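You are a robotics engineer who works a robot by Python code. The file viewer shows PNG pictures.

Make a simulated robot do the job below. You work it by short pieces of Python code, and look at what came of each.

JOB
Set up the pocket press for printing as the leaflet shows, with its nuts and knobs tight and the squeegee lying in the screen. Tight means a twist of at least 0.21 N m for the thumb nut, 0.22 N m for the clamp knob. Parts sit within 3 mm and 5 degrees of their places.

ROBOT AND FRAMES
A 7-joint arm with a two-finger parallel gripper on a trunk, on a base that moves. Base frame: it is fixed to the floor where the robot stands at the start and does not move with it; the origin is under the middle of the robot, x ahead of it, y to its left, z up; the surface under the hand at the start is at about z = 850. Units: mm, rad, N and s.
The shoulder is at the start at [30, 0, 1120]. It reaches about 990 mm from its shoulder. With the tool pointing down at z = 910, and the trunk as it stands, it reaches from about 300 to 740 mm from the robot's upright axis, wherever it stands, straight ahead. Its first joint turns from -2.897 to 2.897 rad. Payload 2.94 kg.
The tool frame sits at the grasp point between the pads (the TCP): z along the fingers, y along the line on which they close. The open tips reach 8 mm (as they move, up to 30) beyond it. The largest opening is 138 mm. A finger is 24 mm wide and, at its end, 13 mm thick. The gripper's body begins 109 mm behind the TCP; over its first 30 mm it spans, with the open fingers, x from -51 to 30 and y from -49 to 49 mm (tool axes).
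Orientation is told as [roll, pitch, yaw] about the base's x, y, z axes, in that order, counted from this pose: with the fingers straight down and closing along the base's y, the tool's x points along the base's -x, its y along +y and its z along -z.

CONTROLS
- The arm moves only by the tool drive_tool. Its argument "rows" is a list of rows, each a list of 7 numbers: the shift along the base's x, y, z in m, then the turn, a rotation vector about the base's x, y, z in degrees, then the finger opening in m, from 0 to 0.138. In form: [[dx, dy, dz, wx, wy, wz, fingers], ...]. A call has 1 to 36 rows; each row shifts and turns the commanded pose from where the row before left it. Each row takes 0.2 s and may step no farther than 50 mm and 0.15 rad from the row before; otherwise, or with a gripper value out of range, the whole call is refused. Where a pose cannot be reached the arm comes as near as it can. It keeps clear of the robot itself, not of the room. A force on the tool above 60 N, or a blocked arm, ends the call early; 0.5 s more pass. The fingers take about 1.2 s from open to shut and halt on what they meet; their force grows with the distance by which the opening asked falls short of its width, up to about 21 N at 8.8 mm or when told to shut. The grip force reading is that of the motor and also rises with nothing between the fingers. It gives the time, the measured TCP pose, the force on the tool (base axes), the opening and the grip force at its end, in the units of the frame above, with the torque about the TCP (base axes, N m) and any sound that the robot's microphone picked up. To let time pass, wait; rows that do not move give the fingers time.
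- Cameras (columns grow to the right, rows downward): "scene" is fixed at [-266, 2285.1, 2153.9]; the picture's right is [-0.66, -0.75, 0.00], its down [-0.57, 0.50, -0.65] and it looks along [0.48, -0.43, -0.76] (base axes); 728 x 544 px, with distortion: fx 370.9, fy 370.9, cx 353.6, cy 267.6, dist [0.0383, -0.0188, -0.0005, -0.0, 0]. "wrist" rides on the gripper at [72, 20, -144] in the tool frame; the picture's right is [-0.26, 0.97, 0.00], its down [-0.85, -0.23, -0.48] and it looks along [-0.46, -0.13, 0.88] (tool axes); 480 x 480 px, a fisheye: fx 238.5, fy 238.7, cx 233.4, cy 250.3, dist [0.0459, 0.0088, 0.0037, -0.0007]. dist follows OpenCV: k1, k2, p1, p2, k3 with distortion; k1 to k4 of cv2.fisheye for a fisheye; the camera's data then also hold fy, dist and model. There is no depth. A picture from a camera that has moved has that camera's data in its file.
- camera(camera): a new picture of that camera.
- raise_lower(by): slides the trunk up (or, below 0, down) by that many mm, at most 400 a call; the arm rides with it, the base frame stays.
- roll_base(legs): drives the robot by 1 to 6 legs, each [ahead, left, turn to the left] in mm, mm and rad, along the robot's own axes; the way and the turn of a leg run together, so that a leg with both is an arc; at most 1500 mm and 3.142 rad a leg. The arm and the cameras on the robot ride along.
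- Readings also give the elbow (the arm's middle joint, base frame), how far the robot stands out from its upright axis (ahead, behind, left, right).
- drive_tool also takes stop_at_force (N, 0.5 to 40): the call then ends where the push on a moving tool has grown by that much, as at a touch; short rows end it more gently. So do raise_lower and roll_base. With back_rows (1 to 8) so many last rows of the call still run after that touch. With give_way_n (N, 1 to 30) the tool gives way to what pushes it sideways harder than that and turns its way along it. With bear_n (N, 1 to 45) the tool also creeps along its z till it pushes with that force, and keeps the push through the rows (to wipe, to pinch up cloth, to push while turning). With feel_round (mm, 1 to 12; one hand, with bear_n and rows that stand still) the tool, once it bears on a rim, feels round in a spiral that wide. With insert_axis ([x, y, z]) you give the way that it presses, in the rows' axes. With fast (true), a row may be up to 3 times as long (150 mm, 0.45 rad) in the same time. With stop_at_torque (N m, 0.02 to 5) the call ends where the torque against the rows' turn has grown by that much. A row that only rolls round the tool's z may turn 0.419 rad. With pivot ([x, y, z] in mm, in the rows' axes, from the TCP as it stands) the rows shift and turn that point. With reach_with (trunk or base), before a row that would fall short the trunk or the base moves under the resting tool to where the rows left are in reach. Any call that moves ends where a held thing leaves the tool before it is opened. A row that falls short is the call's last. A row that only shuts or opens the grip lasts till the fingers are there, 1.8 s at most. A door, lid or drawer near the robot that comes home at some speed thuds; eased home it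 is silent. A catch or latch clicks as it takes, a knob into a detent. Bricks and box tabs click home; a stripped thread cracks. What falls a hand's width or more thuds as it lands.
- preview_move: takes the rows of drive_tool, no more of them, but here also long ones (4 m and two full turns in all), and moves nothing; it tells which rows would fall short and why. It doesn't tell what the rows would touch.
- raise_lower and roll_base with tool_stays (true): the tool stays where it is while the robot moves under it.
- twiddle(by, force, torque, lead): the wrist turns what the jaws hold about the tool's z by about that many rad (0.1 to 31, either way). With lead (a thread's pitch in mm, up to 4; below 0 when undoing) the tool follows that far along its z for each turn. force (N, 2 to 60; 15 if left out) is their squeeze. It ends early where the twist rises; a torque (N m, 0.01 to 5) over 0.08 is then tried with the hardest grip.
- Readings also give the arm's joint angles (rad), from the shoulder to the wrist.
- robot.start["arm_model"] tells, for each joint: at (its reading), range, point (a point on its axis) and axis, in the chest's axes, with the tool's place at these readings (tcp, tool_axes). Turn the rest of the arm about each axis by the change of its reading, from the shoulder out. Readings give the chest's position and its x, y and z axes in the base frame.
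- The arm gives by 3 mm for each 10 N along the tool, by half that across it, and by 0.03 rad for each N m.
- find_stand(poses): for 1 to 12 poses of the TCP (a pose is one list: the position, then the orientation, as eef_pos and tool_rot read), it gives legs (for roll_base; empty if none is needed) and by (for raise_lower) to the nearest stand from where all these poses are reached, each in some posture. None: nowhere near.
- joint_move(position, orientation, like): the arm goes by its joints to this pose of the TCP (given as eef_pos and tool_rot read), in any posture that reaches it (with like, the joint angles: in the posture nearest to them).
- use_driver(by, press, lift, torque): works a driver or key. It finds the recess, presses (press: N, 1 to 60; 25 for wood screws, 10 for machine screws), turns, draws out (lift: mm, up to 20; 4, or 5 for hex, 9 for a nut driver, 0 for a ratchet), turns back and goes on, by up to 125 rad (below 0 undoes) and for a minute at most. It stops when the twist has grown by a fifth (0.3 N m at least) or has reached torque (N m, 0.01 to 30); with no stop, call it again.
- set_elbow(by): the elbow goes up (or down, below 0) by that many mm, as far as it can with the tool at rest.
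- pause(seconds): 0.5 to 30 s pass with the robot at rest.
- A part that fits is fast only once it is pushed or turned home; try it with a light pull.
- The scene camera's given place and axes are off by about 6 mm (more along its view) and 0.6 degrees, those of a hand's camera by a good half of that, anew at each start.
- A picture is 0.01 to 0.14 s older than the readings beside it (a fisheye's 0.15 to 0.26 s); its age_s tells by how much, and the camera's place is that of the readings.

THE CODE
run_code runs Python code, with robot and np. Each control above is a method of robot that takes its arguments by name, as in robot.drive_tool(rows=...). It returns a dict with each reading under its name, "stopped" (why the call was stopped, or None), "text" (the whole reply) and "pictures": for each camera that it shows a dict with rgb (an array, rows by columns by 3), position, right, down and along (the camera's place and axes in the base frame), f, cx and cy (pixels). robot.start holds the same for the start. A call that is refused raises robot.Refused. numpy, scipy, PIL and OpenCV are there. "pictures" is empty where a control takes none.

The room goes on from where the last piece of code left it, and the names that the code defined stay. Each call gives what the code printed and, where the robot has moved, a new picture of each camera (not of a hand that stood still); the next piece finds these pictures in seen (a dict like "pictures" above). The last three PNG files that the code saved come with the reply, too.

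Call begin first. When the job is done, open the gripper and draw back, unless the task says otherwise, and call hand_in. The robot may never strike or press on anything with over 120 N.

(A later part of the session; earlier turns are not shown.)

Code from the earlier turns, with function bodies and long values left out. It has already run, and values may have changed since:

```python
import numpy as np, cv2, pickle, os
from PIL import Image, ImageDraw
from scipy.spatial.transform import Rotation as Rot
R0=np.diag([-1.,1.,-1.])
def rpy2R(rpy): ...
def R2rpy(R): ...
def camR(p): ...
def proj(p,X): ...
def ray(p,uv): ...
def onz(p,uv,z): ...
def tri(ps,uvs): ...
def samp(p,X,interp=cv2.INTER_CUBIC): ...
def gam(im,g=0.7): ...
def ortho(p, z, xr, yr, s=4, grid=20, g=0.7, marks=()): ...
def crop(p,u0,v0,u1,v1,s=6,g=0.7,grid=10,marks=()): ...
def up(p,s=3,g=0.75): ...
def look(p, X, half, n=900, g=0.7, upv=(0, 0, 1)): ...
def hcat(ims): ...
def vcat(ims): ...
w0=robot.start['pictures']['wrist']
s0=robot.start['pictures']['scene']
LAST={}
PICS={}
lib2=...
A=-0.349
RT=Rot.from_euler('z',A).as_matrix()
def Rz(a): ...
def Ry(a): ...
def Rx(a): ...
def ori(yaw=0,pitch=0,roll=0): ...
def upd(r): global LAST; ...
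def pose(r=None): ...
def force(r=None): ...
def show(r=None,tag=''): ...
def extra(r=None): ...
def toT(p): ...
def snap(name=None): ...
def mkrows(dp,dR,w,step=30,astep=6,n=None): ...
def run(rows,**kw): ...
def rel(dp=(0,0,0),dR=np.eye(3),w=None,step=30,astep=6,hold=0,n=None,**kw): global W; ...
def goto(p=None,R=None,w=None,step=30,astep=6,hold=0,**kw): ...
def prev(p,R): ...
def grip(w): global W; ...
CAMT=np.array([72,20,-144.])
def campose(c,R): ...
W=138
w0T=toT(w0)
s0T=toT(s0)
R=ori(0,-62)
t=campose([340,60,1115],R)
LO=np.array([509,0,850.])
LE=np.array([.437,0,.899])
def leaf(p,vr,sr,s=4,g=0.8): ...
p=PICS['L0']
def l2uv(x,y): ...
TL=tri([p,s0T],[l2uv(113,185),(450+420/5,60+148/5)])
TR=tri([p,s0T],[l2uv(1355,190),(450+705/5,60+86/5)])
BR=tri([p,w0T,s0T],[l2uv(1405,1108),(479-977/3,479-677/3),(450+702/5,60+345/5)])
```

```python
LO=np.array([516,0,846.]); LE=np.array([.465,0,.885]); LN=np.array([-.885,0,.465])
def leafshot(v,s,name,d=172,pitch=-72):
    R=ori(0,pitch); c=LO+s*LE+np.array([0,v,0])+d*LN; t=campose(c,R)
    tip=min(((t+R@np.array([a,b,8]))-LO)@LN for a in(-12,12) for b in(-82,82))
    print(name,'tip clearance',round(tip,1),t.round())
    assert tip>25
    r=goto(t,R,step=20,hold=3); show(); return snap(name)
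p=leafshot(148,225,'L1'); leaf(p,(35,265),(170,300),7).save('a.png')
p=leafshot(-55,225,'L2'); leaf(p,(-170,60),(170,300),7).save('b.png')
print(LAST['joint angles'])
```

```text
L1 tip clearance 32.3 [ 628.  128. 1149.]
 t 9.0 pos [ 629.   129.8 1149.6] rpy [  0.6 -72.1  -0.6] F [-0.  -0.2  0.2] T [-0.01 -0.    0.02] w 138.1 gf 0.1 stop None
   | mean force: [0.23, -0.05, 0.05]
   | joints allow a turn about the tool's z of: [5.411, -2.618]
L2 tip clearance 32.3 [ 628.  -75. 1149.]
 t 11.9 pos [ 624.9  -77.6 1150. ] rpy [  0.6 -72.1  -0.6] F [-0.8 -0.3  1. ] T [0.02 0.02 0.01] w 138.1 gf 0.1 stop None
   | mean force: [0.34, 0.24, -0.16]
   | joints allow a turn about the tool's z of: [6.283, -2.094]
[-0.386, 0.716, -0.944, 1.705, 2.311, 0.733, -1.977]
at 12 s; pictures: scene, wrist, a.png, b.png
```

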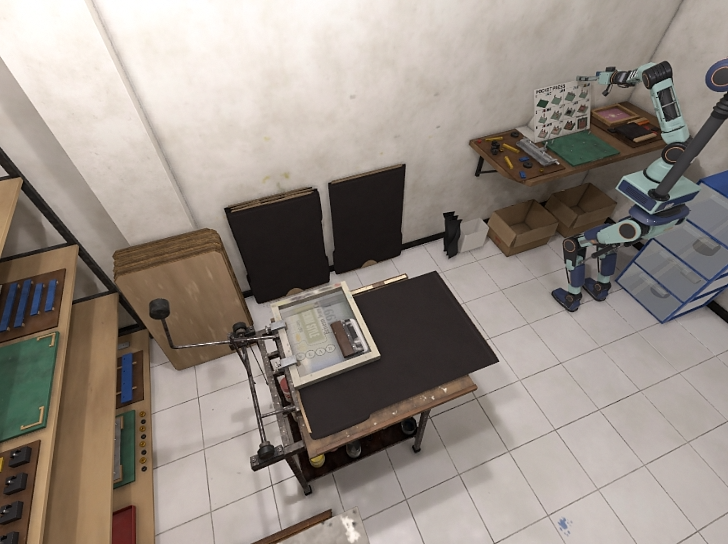

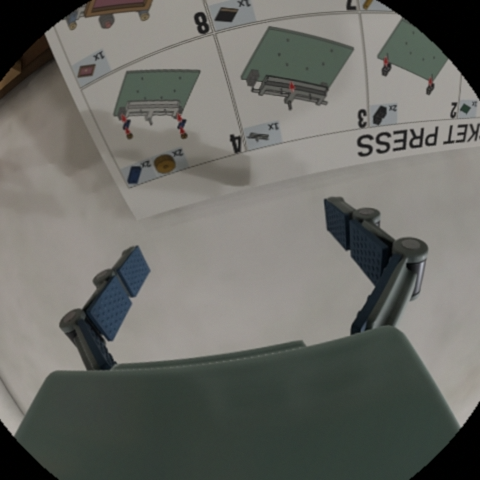

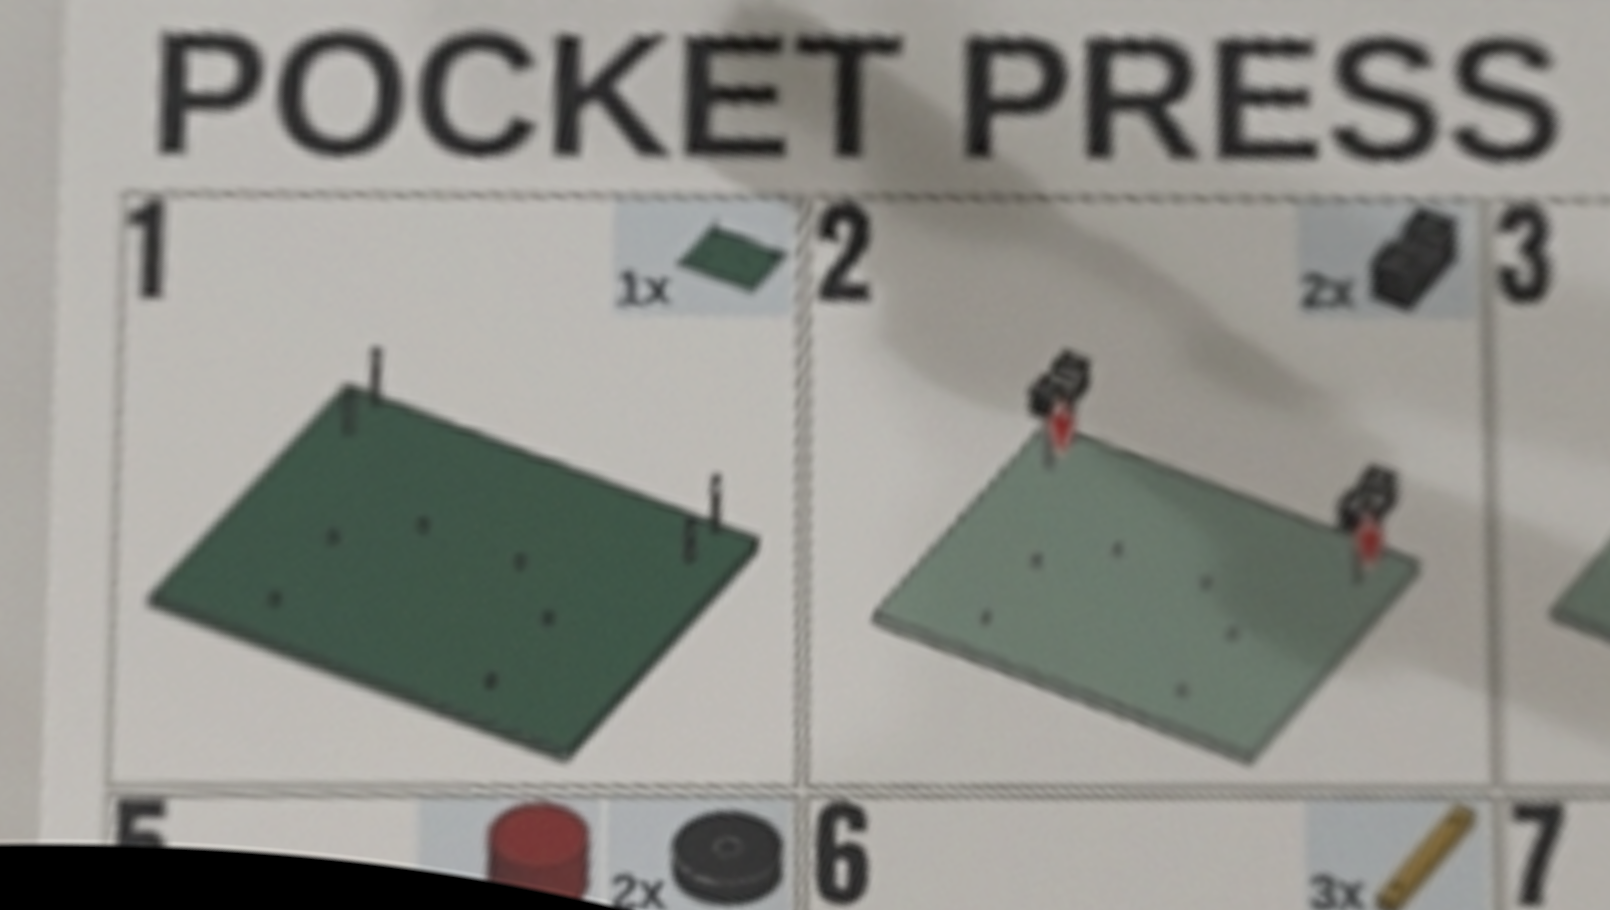

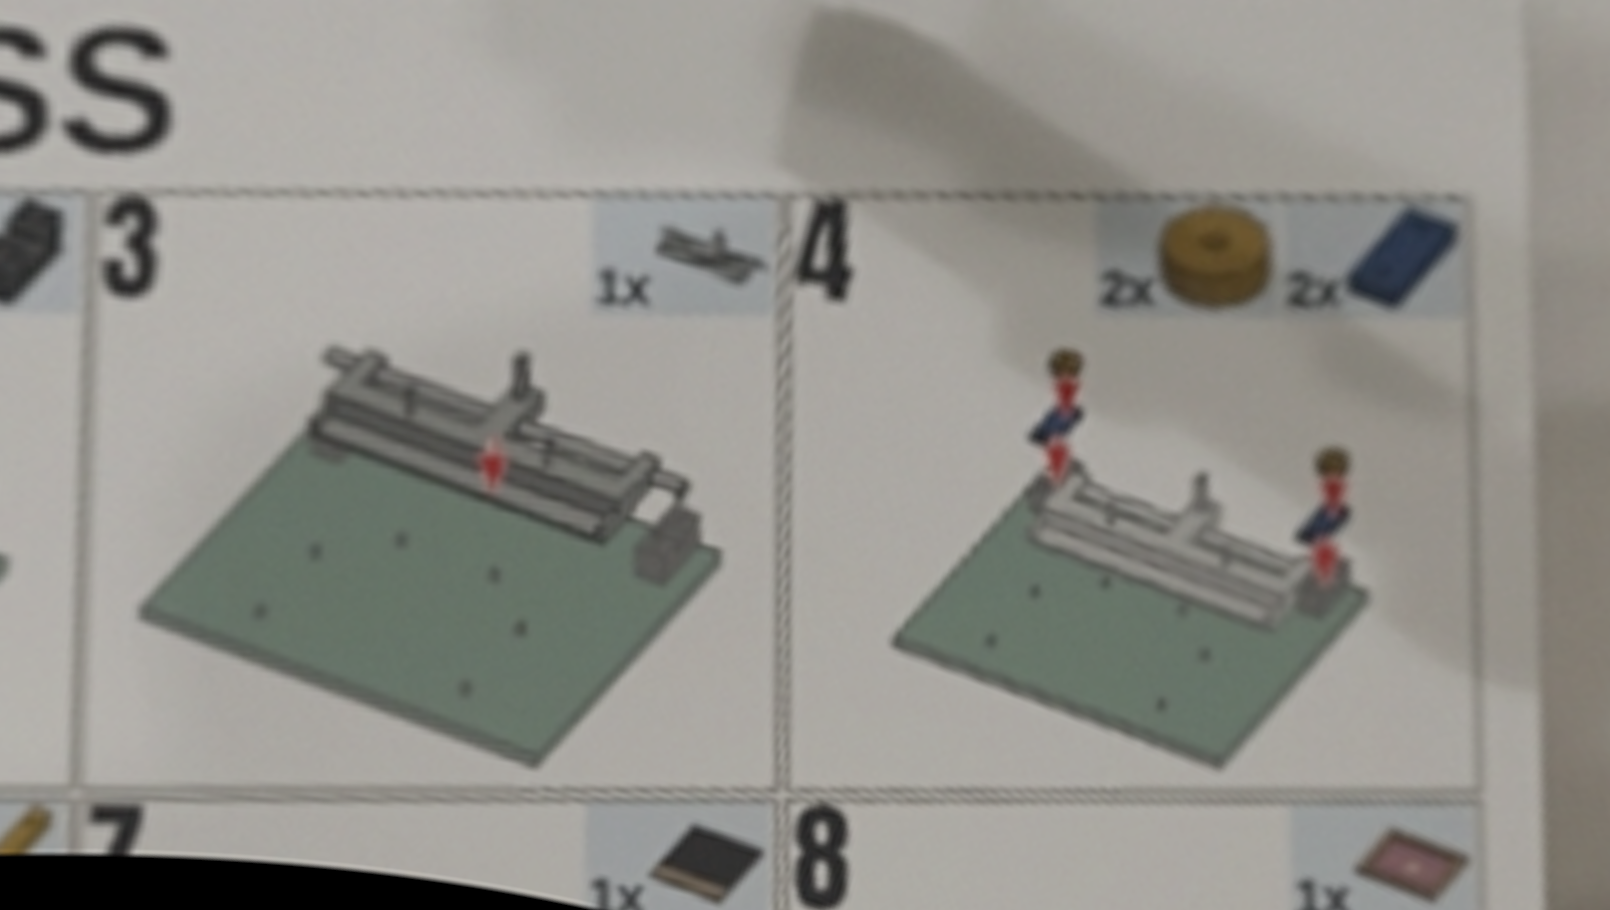

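```python
p=leafshot(-55,135,'L3'); leaf(p,(-170,60),(85,195),7).save('b.png')
p=leafshot(148,135,'L4'); leaf(p,(35,265),(85,195),7).save('a.png')
print(LAST['joint angles'],LAST['elbow'])
```

```text
L3 tip clearance 32.3 [ 586.  -75. 1069.]
 t 13.6 pos [ 586.5  -72.3 1070.2] rpy [  0.6 -72.1  -0.5] F [ 0.2  0.4 -0.4] T [ 0.    0.02 -0.03] w 138.1 gf 0.1 stop None
   | mean force: [-0.18, 0.03, -0.03]
   | joints allow a turn about the tool's z of: [6.283, -1.745]
L4 tip clearance 32.3 [ 586.  128. 1069.]
 t 16.5 pos [ 585.8  126.2 1069.6] rpy [ -0.9 -72.1   0.8] F [-0.2  0.5  0.6] T [-0.01 -0.   -0.03] w 138.1 gf 0.1 stop None
   | mean force: [-0.04, 0.03, -0.17]
   | joints allow a turn about the tool's z of: [5.061, -2.269]
[-0.958, 0.876, -1.086, 1.958, 2.873, 0.63, -2.192] [161.4, 239.0, 1338.3]
at 17 s; pictures: scene, wrist, b.png, a.png
```

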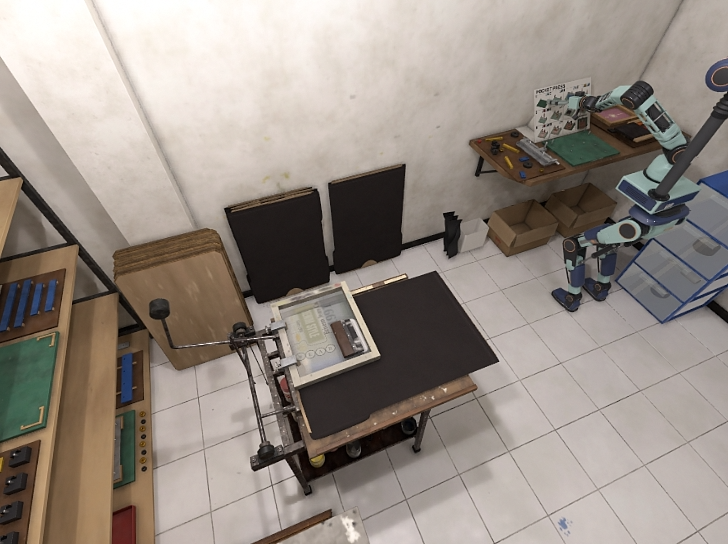

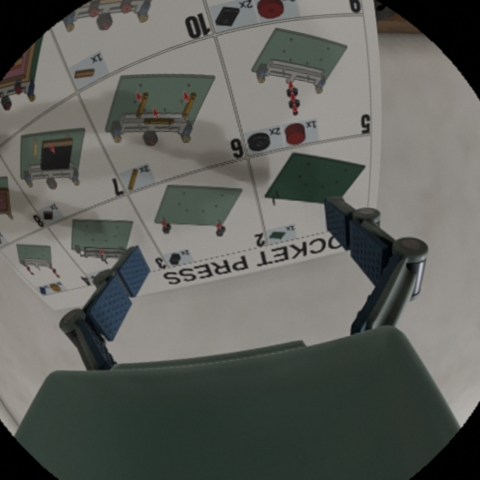

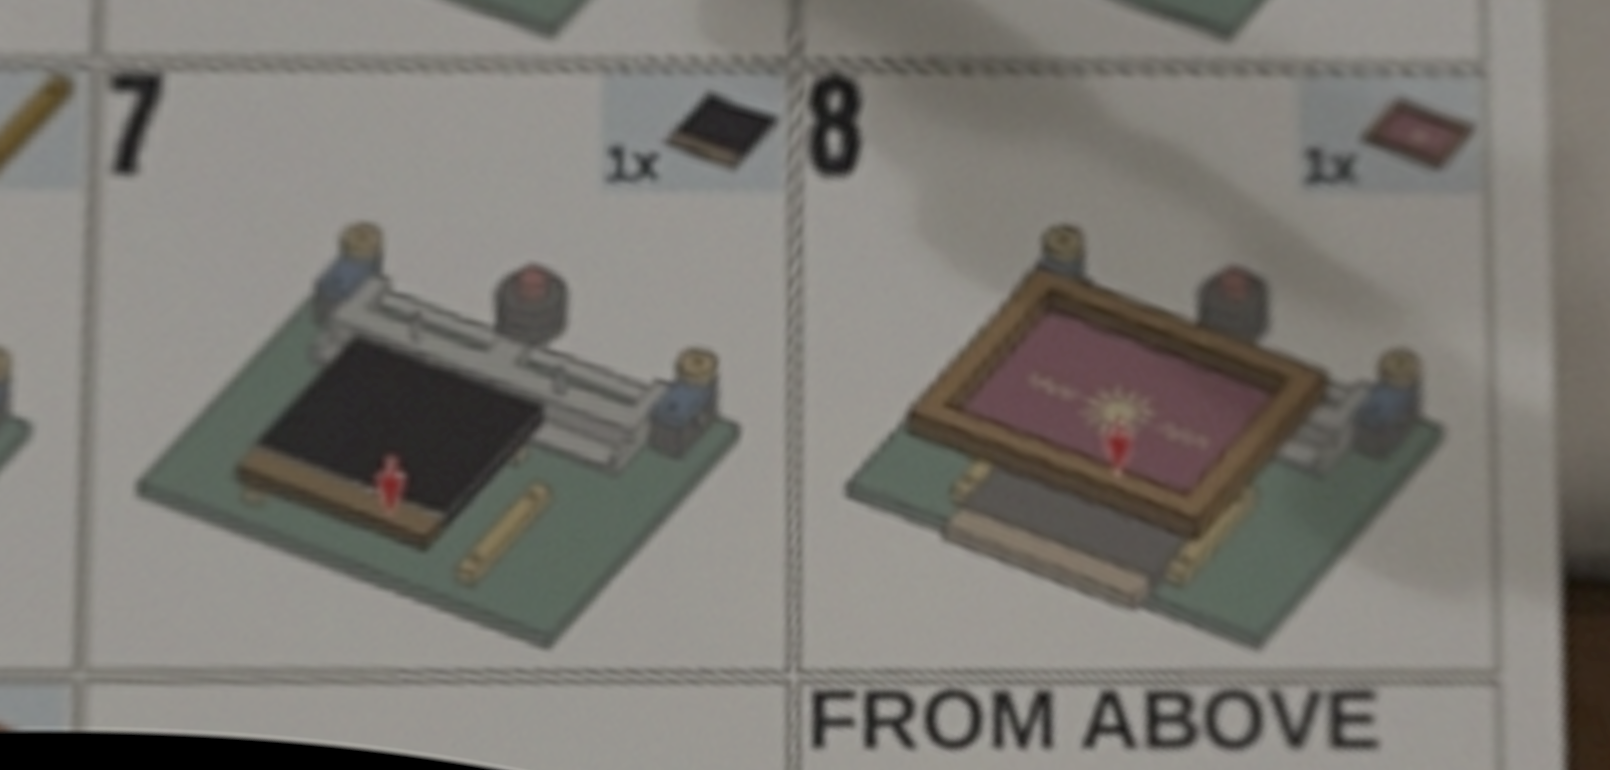

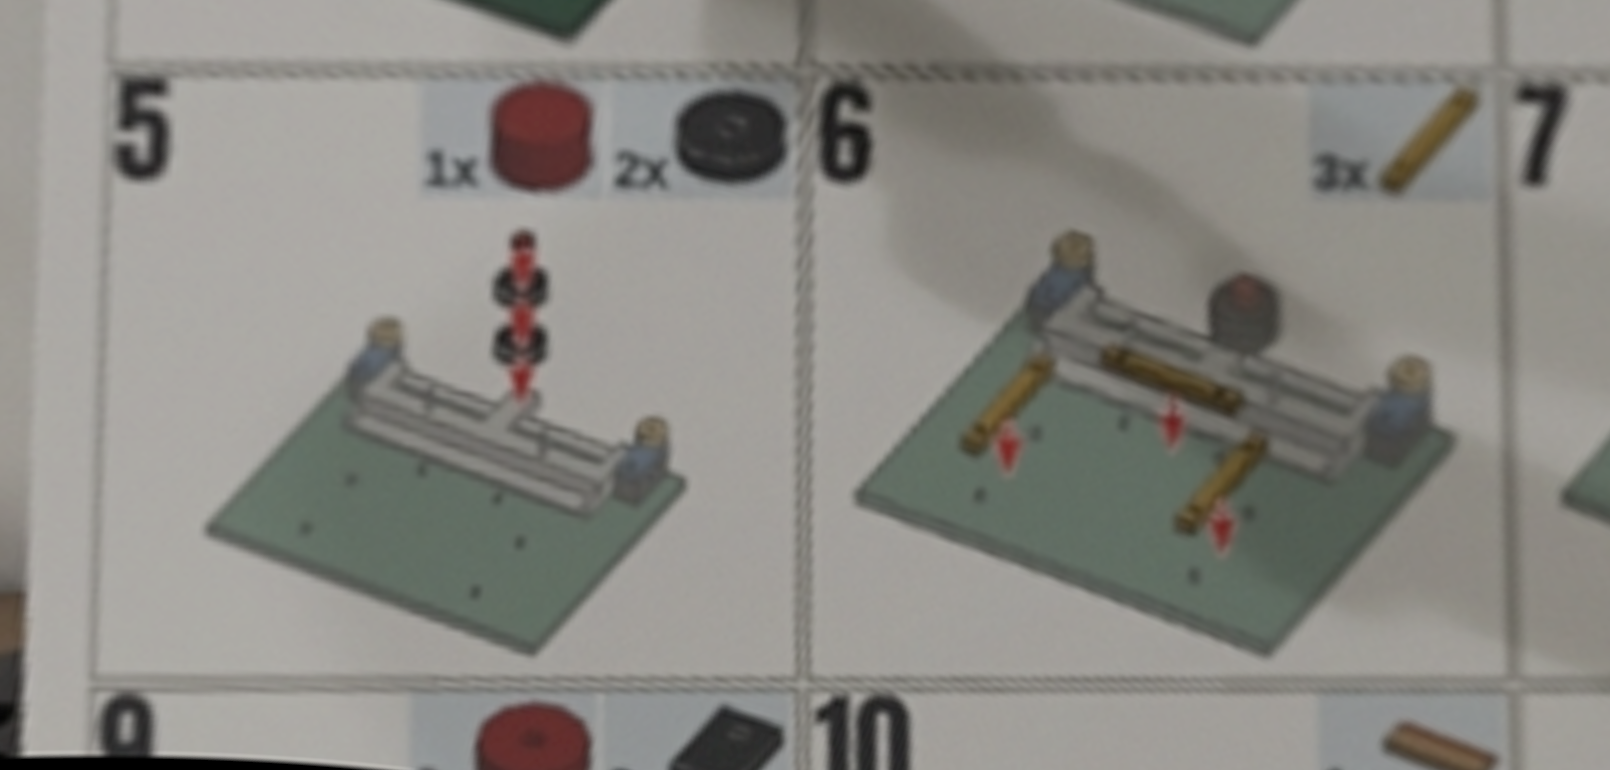

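```python
p=leafshot(140,60,'L5',pitch=-66,d=182); leaf(p,(35,265),(0,110),7).save('a.png')
p=leafshot(-70,60,'L6',pitch=-66,d=182); leaf(p,(-170,60),(0,110),7).save('b.png')
print(LAST['joint angles'],LAST['elbow'])
```

```text
L5 tip clearance 34.2 [544. 120. 991.]
 t 18.2 pos [543.8 119.2 990.7] rpy [  0.3 -65.9  -0.3] F [-1.   0.3  0. ] T [-0.01 -0.   -0.02] w 138.1 gf 0.0 stop None
   | mean force: [0.15, 0.04, 0.05]
   | joints allow a turn about the tool's z of: [5.061, -2.094]
L6 tip clearance 34.2 [544. -90. 991.]
 t 21.1 pos [544.8 -89.4 989.2] rpy [  0.3 -65.9  -0.2] F [ 0.6  0.1 -0.7] T [0.02 0.01 0.05] w 138.1 gf 0.1 stop None
   | mean force: [0.11, -0.38, -0.14]
   | joints allow a turn about the tool's z of: [6.283, -1.745]
[-0.468, 1.012, -1.07, 1.991, 2.555, 1.075, -2.082] [224.5, 106.4, 1294.7]
at 21 s; pictures: scene, wrist, a.png, b.png
```

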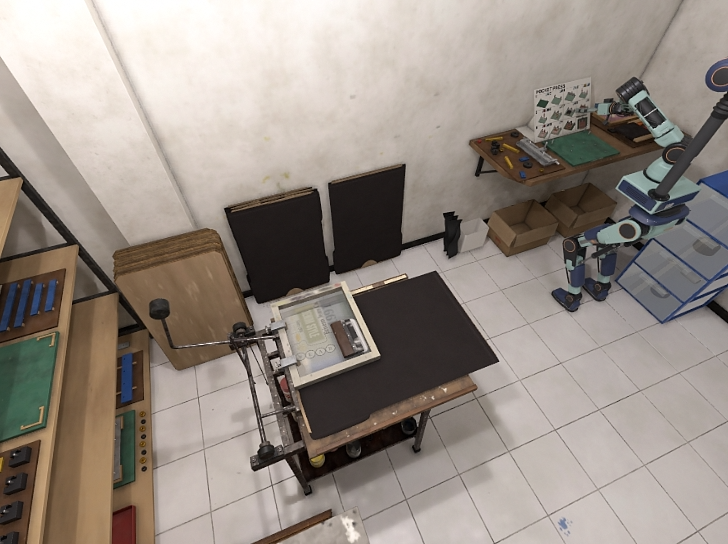

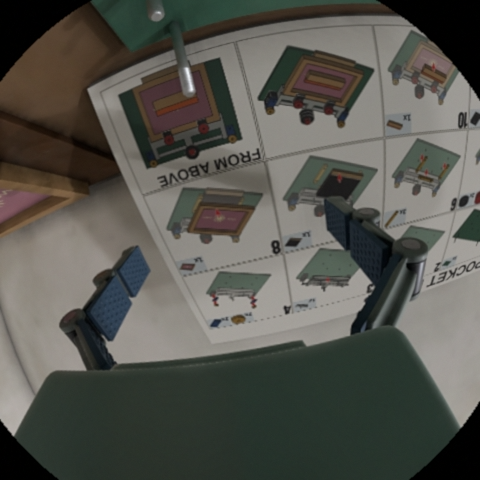

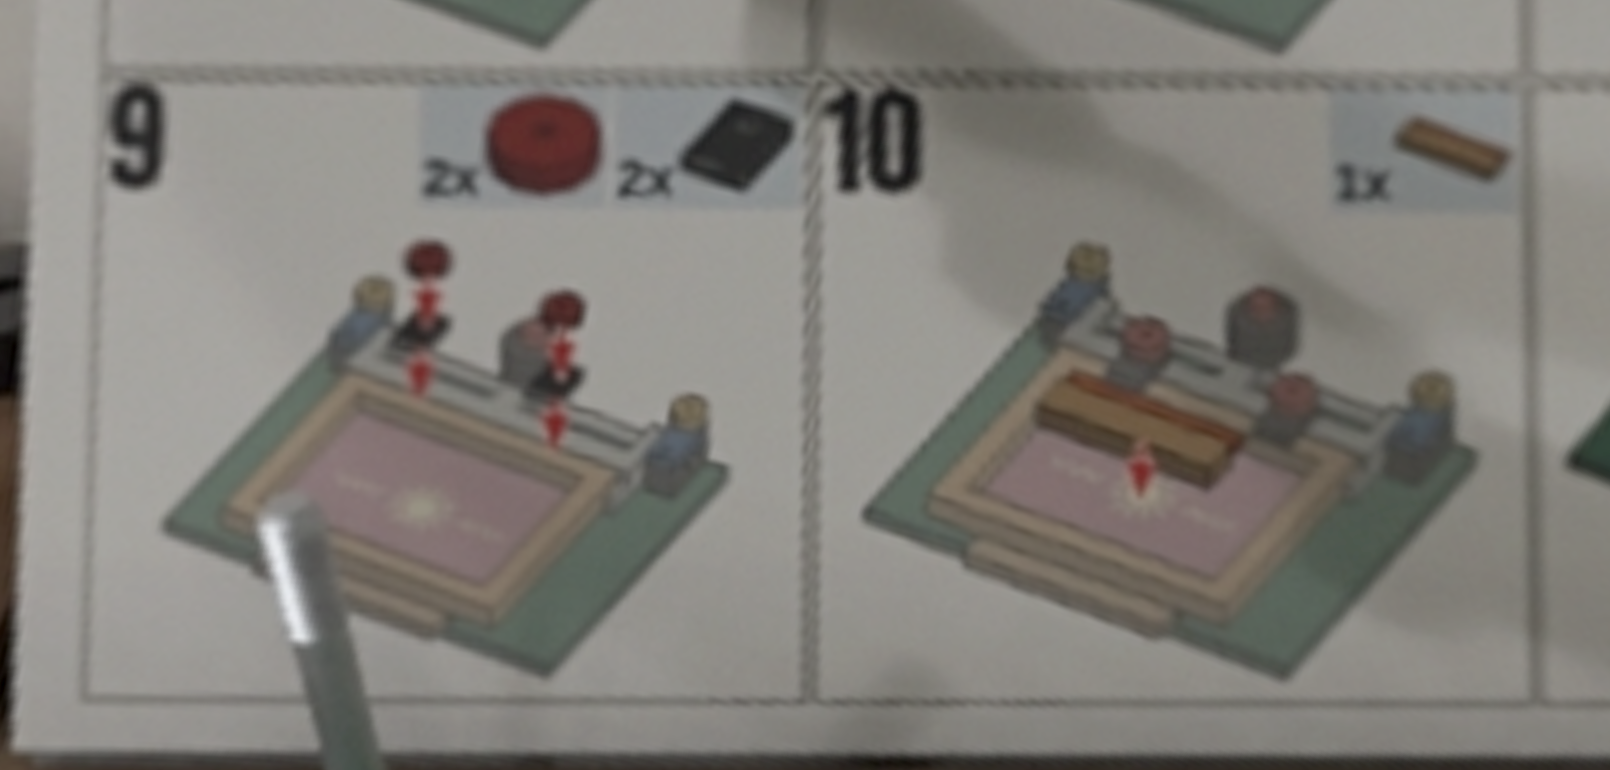

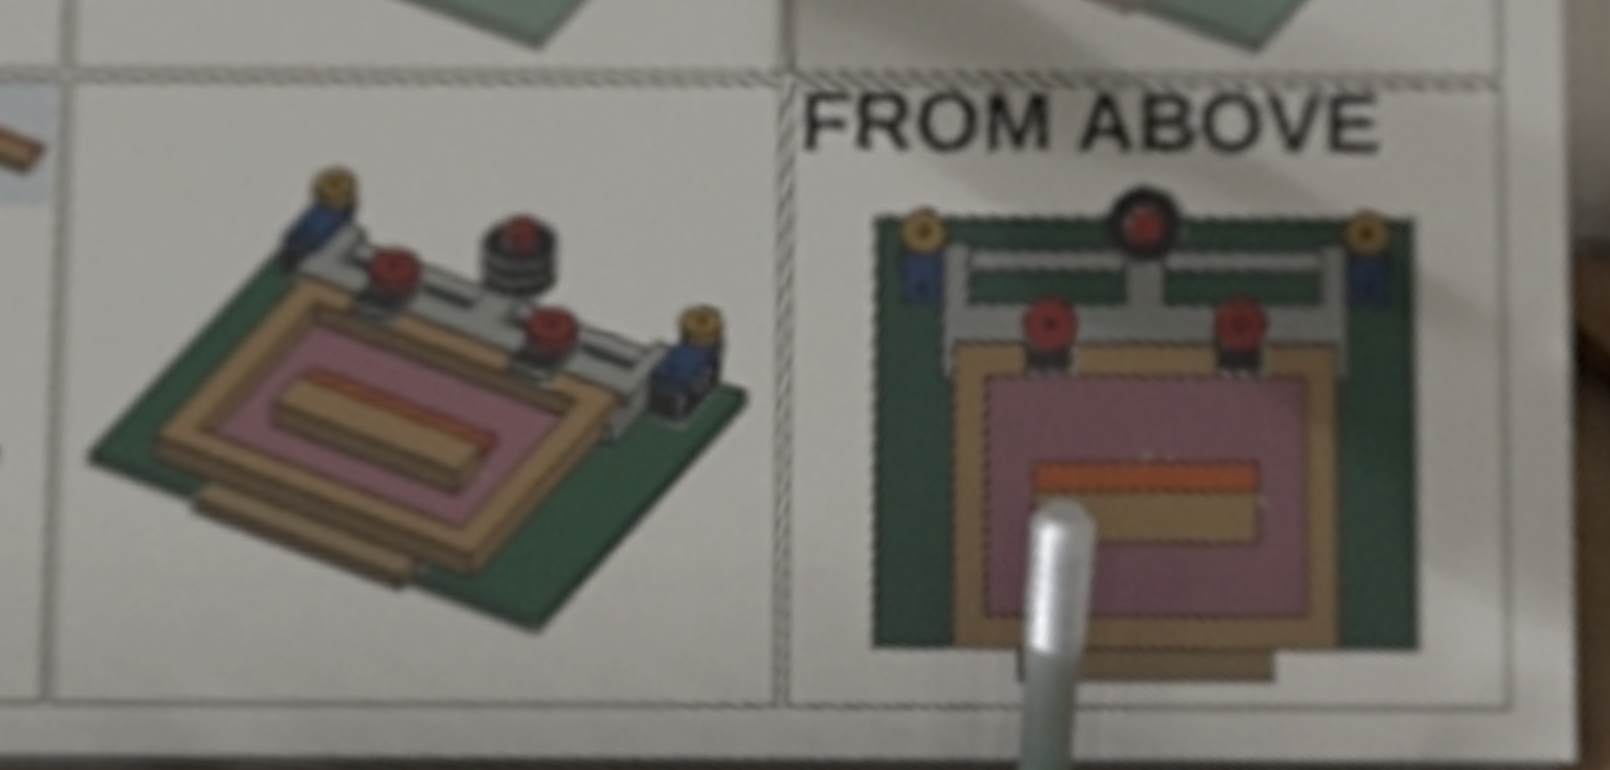

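```python
p=leafshot(-115,90,'L7',pitch=-62,d=188); leaf(p,(-160,-45),(0,100),12).save('a.png')
goto([430,0,1080],ori(0,-60)); show()
prev([340,40,1060],ori(0,0))
print(LAST['joint angles'])
```

```text
L7 tip clearance 35.5 [ 552. -135. 1009.]
 t 22.5 pos [ 551.6 -135.  1010.3] rpy [  0.2 -61.9  -0.1] F [-1.2 -0.3  0.5] T [0.   0.02 0.  ] w 138.1 gf 0.1 stop None
   | mean force: [0.06, -0.37, -0.14]
   | joints allow a turn about the tool's z of: [6.283, -1.92]
 t 24.4 pos [ 428.5    0.7 1080.3] rpy [ -0.5 -60.1   0.3] F [-0.   0.6 -0.7] T [0.01 0.01 0.  ] w 138.1 gf 0.0 stop None
   | joints allow a turn about the tool's z of: [5.76, -2.094]
every row is in reach
[-1.059, 0.592, -1.475, 2.363, 2.258, 0.796, -2.044]
at 24 s; pictures: scene, wrist, a.png
```

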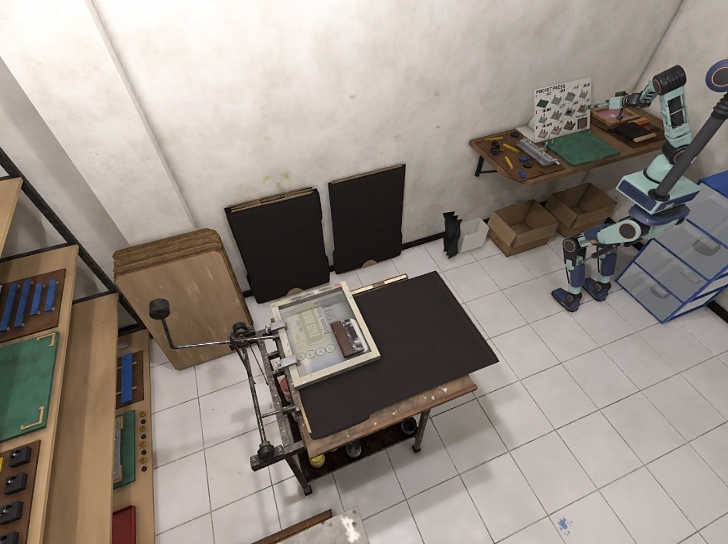

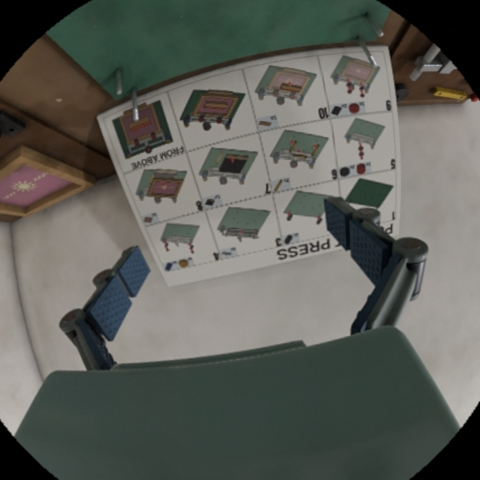

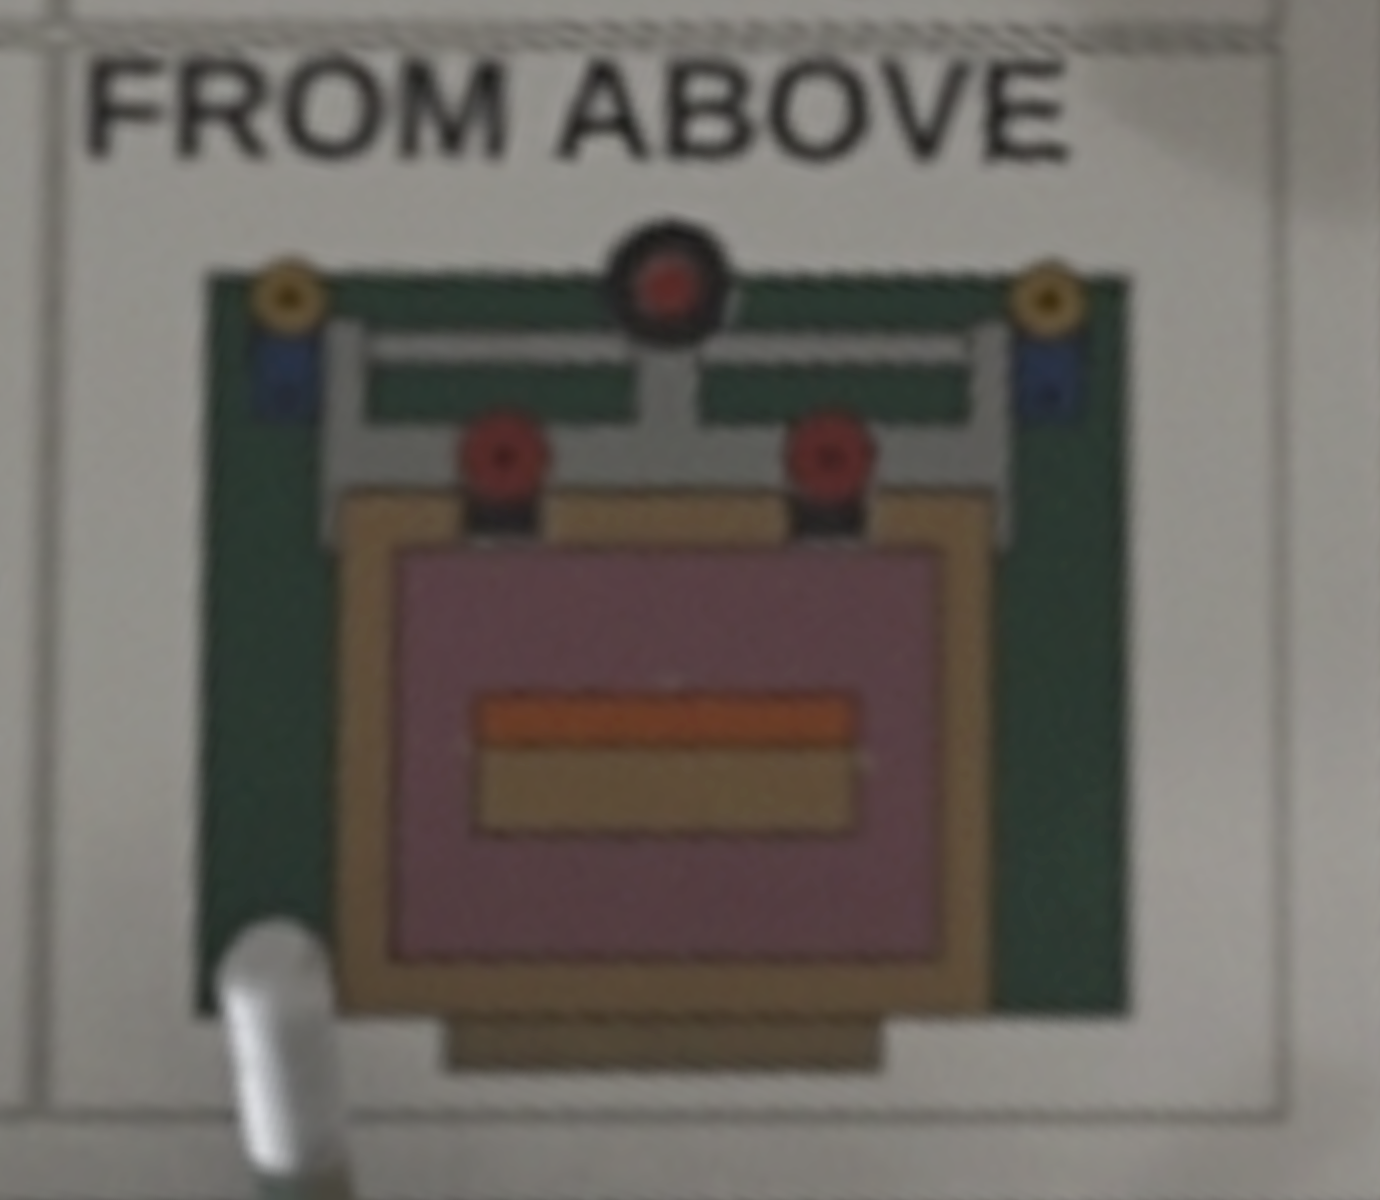

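```python
goto([330,40,1080],ori(0,0),hold=2); show(); print(LAST['joint angles'],LAST['elbow'])
r=upd(robot.set_elbow(by=300)); show(); print(LAST['joint angles'],LAST['elbow'])
```

```text
t 27.0 pos [ 332.3   39.5 1080.3] rpy [0.1 0.2 0.1] F [-0.2  0.   0.6] T [-0.   -0.02  0.03] w 138.1 gf 0.1 stop None
   | mean force: [-0.02, 0.45, 0.43]
   | joints allow a turn about the tool's z of: [4.014, -2.793]
[-0.96, 0.73, -1.504, 1.74, 0.74, 1.403, -0.679] [126.0, 207.9, 1385.9]
 t 29.0 pos [ 332.5   39.2 1080. ] rpy [0.1 0.1 0.1] F [-0.1 -0.3 -0.7] T [ 0.04  0.   -0.04] w 138.1 gf 0.0 stop None
   | out of reach, approached as far as the arm can: row 1
[-0.204, 0.251, -0.3, 1.742, 0.082, 1.161, -0.12] [24.6, 70.7, 1460.5]
at 29 s; pictures: scene, wrist
```

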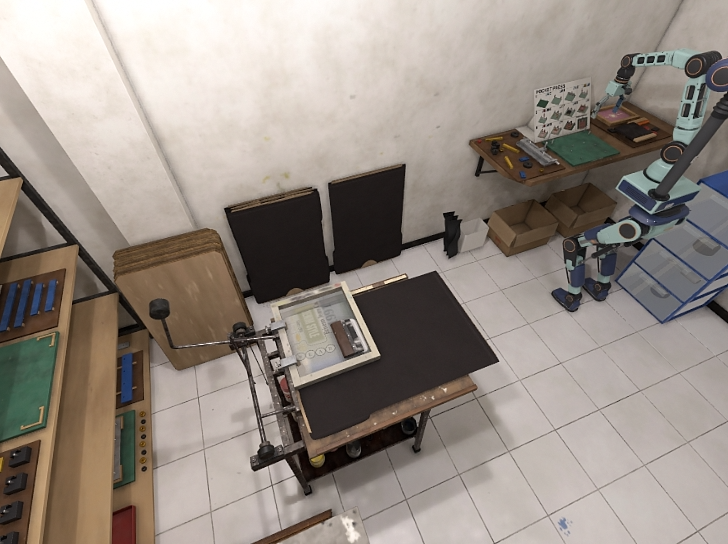

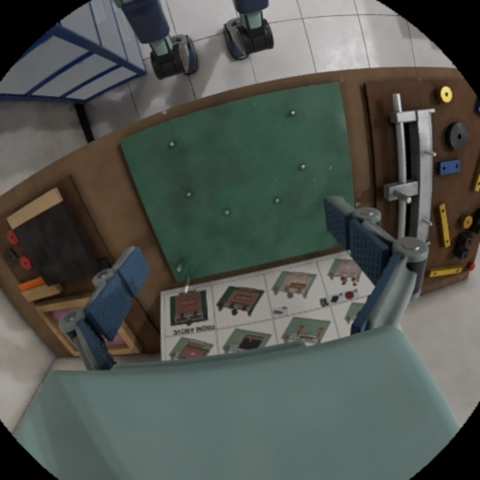

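```python
views=[([400,60,1000],0,0,0),([400,170,970],0,-15,0),([400,-50,970],0,-15,0),([380,-20,990],45,0,0),([400,60,980],90,0,0),([400,60,1000],130,0,0),([380,120,1040],70,-15,0),
([380,100,990],-45,0,0),([400,40,980],-90,0,0),([400,40,1000],-130,0,0),([380,-20,1040],-70,-15,0),([330,60,940],0,0,0),([400,60,1000],0,-25,15),([400,60,1000],0,-25,-15)]
for i,(t,y,pt,rl) in enumerate(views):
    if i==7: goto([380,100,1020],ori(0))
    goto(t,ori(y,pt,rl),hold=3); show(tag=str(i)); snap('C%d'%i)
vcat([hcat([Image.fromarray(gam(PICS['C%d'%(i*5+j)]['rgb'])).resize((340,340)) for j in range(5) if i*5+j<len(views)]) for i in range(3)]).save('a.png')
```

```text
0 t 30.5 pos [ 399.8   61.2 1000.8] rpy [0.2 0.2 0.1] F [-0.  -0.2  0.6] T [ 0.    0.02 -0.01] w 138.1 gf 0.1 stop None
   | mean force: [0.82, 0.24, -0.39]
   | joints allow a turn about the tool's z of: [3.84, -3.665]
1 t 32.0 pos [398.1 169.3 969.2] rpy [ -0.  -14.9  -0.1] F [-0.5 -0.4  0.4] T [-0.02  0.    0.01] w 138.1 gf 0.1 stop None
   | mean force: [0.31, 0.4, -0.06]
   | joints allow a turn about the tool's z of: [3.665, -4.014]
2 t 34.3 pos [401.3 -50.8 970.4] rpy [  0.  -15.2   0.2] F [-0.2 -0.4 -0.6] T [ 0.   -0.03  0.02] w 138.1 gf 0.1 stop None
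   | mean force: [-0.09, -0.54, -0.13]
   | joints allow a turn about the tool's z of: [4.014, -3.665]
3 t 36.6 pos [380.7 -18.6 991.4] rpy [-0.3  0.1 45. ] F [-0.1  0.4  0.4] T [-0.04  0.02  0.01] w 138.1 gf 0.0 stop None
   | mean force: [-0.16, 0.03, -0.15]
   | joints allow a turn about the tool's z of: [4.712, -2.793]
4 t 38.9 pos [400.6  58.8 977. ] rpy [ 0.2  0.1 89.7] F [ 0.4 -0.3 -0.8] T [ 0.01 -0.03  0.  ] w 138.1 gf 0.0 stop None
   | mean force: [0.25, 0.19, -0.3]
   | joints allow a turn about the tool's z of: [5.236, -2.094]
5 t 41.0 pos [ 400.    58.1 1000.6] rpy [ -0.1  -0.1 130.1] F [ 0.  -0.1  0.5] T [-0.01 -0.01 -0.03] w 138.1 gf 0.0 stop None
   | mean force: [-0.07, -0.36, -0.1]
   | joints allow a turn about the tool's z of: [6.109, -1.396]
6 t 43.9 pos [ 378.8  120.3 1041.7] rpy [ -0.3 -14.8  70. ] F [-0.7 -0.2  0.1] T [-0.02 -0.02  0.02] w 138.1 gf 0.0 stop None
   | mean force: [0.16, 0.24, 0.13]
   | joints allow a turn about the tool's z of: [4.887, -2.618]
7 t 48.9 pos [380.5 100.1 990.7] rpy [ -0.1  -0.1 -45.1] F [ 0.1 -1.1  0.3] T [0.01 0.03 0.  ] w 138.1 gf 0.0 stop None
   | mean force: [-0.04, 0.29, -0.07]
   | joints allow a turn about the tool's z of: [2.967, -4.712]
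8 t 51.2 pos [399.4  37.7 979.5] rpy [  0.    0.1 -90.1] F [ 0.3  0.3 -0.6] T [ 0.   -0.01 -0.03] w 138.1 gf 0.1 stop None
   | mean force: [-0.2, -0.3, -0.07]
   | joints allow a turn about the tool's z of: [2.269, -5.236]
9 t 53.3 pos [399.3  40.  998.5] rpy [   0.1    0.3 -129.6] F [ 0.1 -0.3 -0.5] T [0.02 0.02 0.02] w 138.1 gf 0.0 stop None
   | mean force: [-0.02, 0.14, 0.06]
   | joints allow a turn about the tool's z of: [1.571, -5.934]
10 t 56.2 pos [ 379.9  -18.  1043.5] rpy [ -0.1 -15.1 -70.4] F [-0.3 -0.7 -0.5] T [-0.01  0.02 -0.03] w 138.1 gf 0.0 stop None
   | mean force: [-0.05, -0.1, 0.32]
   | joints allow a turn about the tool's z of: [2.618, -4.538]
11 t 59.3 pos [329.4  60.9 939.1] rpy [-0.1  0.2  0.2] F [ 0.2  0.5 -0.6] T [ 0.    0.   -0.01] w 138.1 gf 0.1 stop None
   | mean force: [0.51, 0.14, -0.11]
   | joints allow a turn about the tool's z of: [3.84, -3.84]
12 t 61.0 pos [400.2  59.4 998.2] rpy [ 15.  -25.3  -0.1] F [-0.4  0.7 -0.1] T [ 0.01 -0.03 -0.01] w 138.1 gf 0.0 stop None
   | mean force: [0.25, 0.25, 0.42]
   | joints allow a turn about the tool's z of: [4.014, -3.665]
13 t 62.7 pos [ 399.6   59.6 1001.1] rpy [-14.6 -25.   -0.3] F [ 0.1  0.  -0.2] T [0.02 0.02 0.04] w 138.1 gf 0.1 stop None
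   | mean force: [-0.01, -0.23, 0.49]
   | joints allow a turn about the tool's z of: [3.84, -4.014]
at 63 s; pictures: scene, wrist, a.png
```

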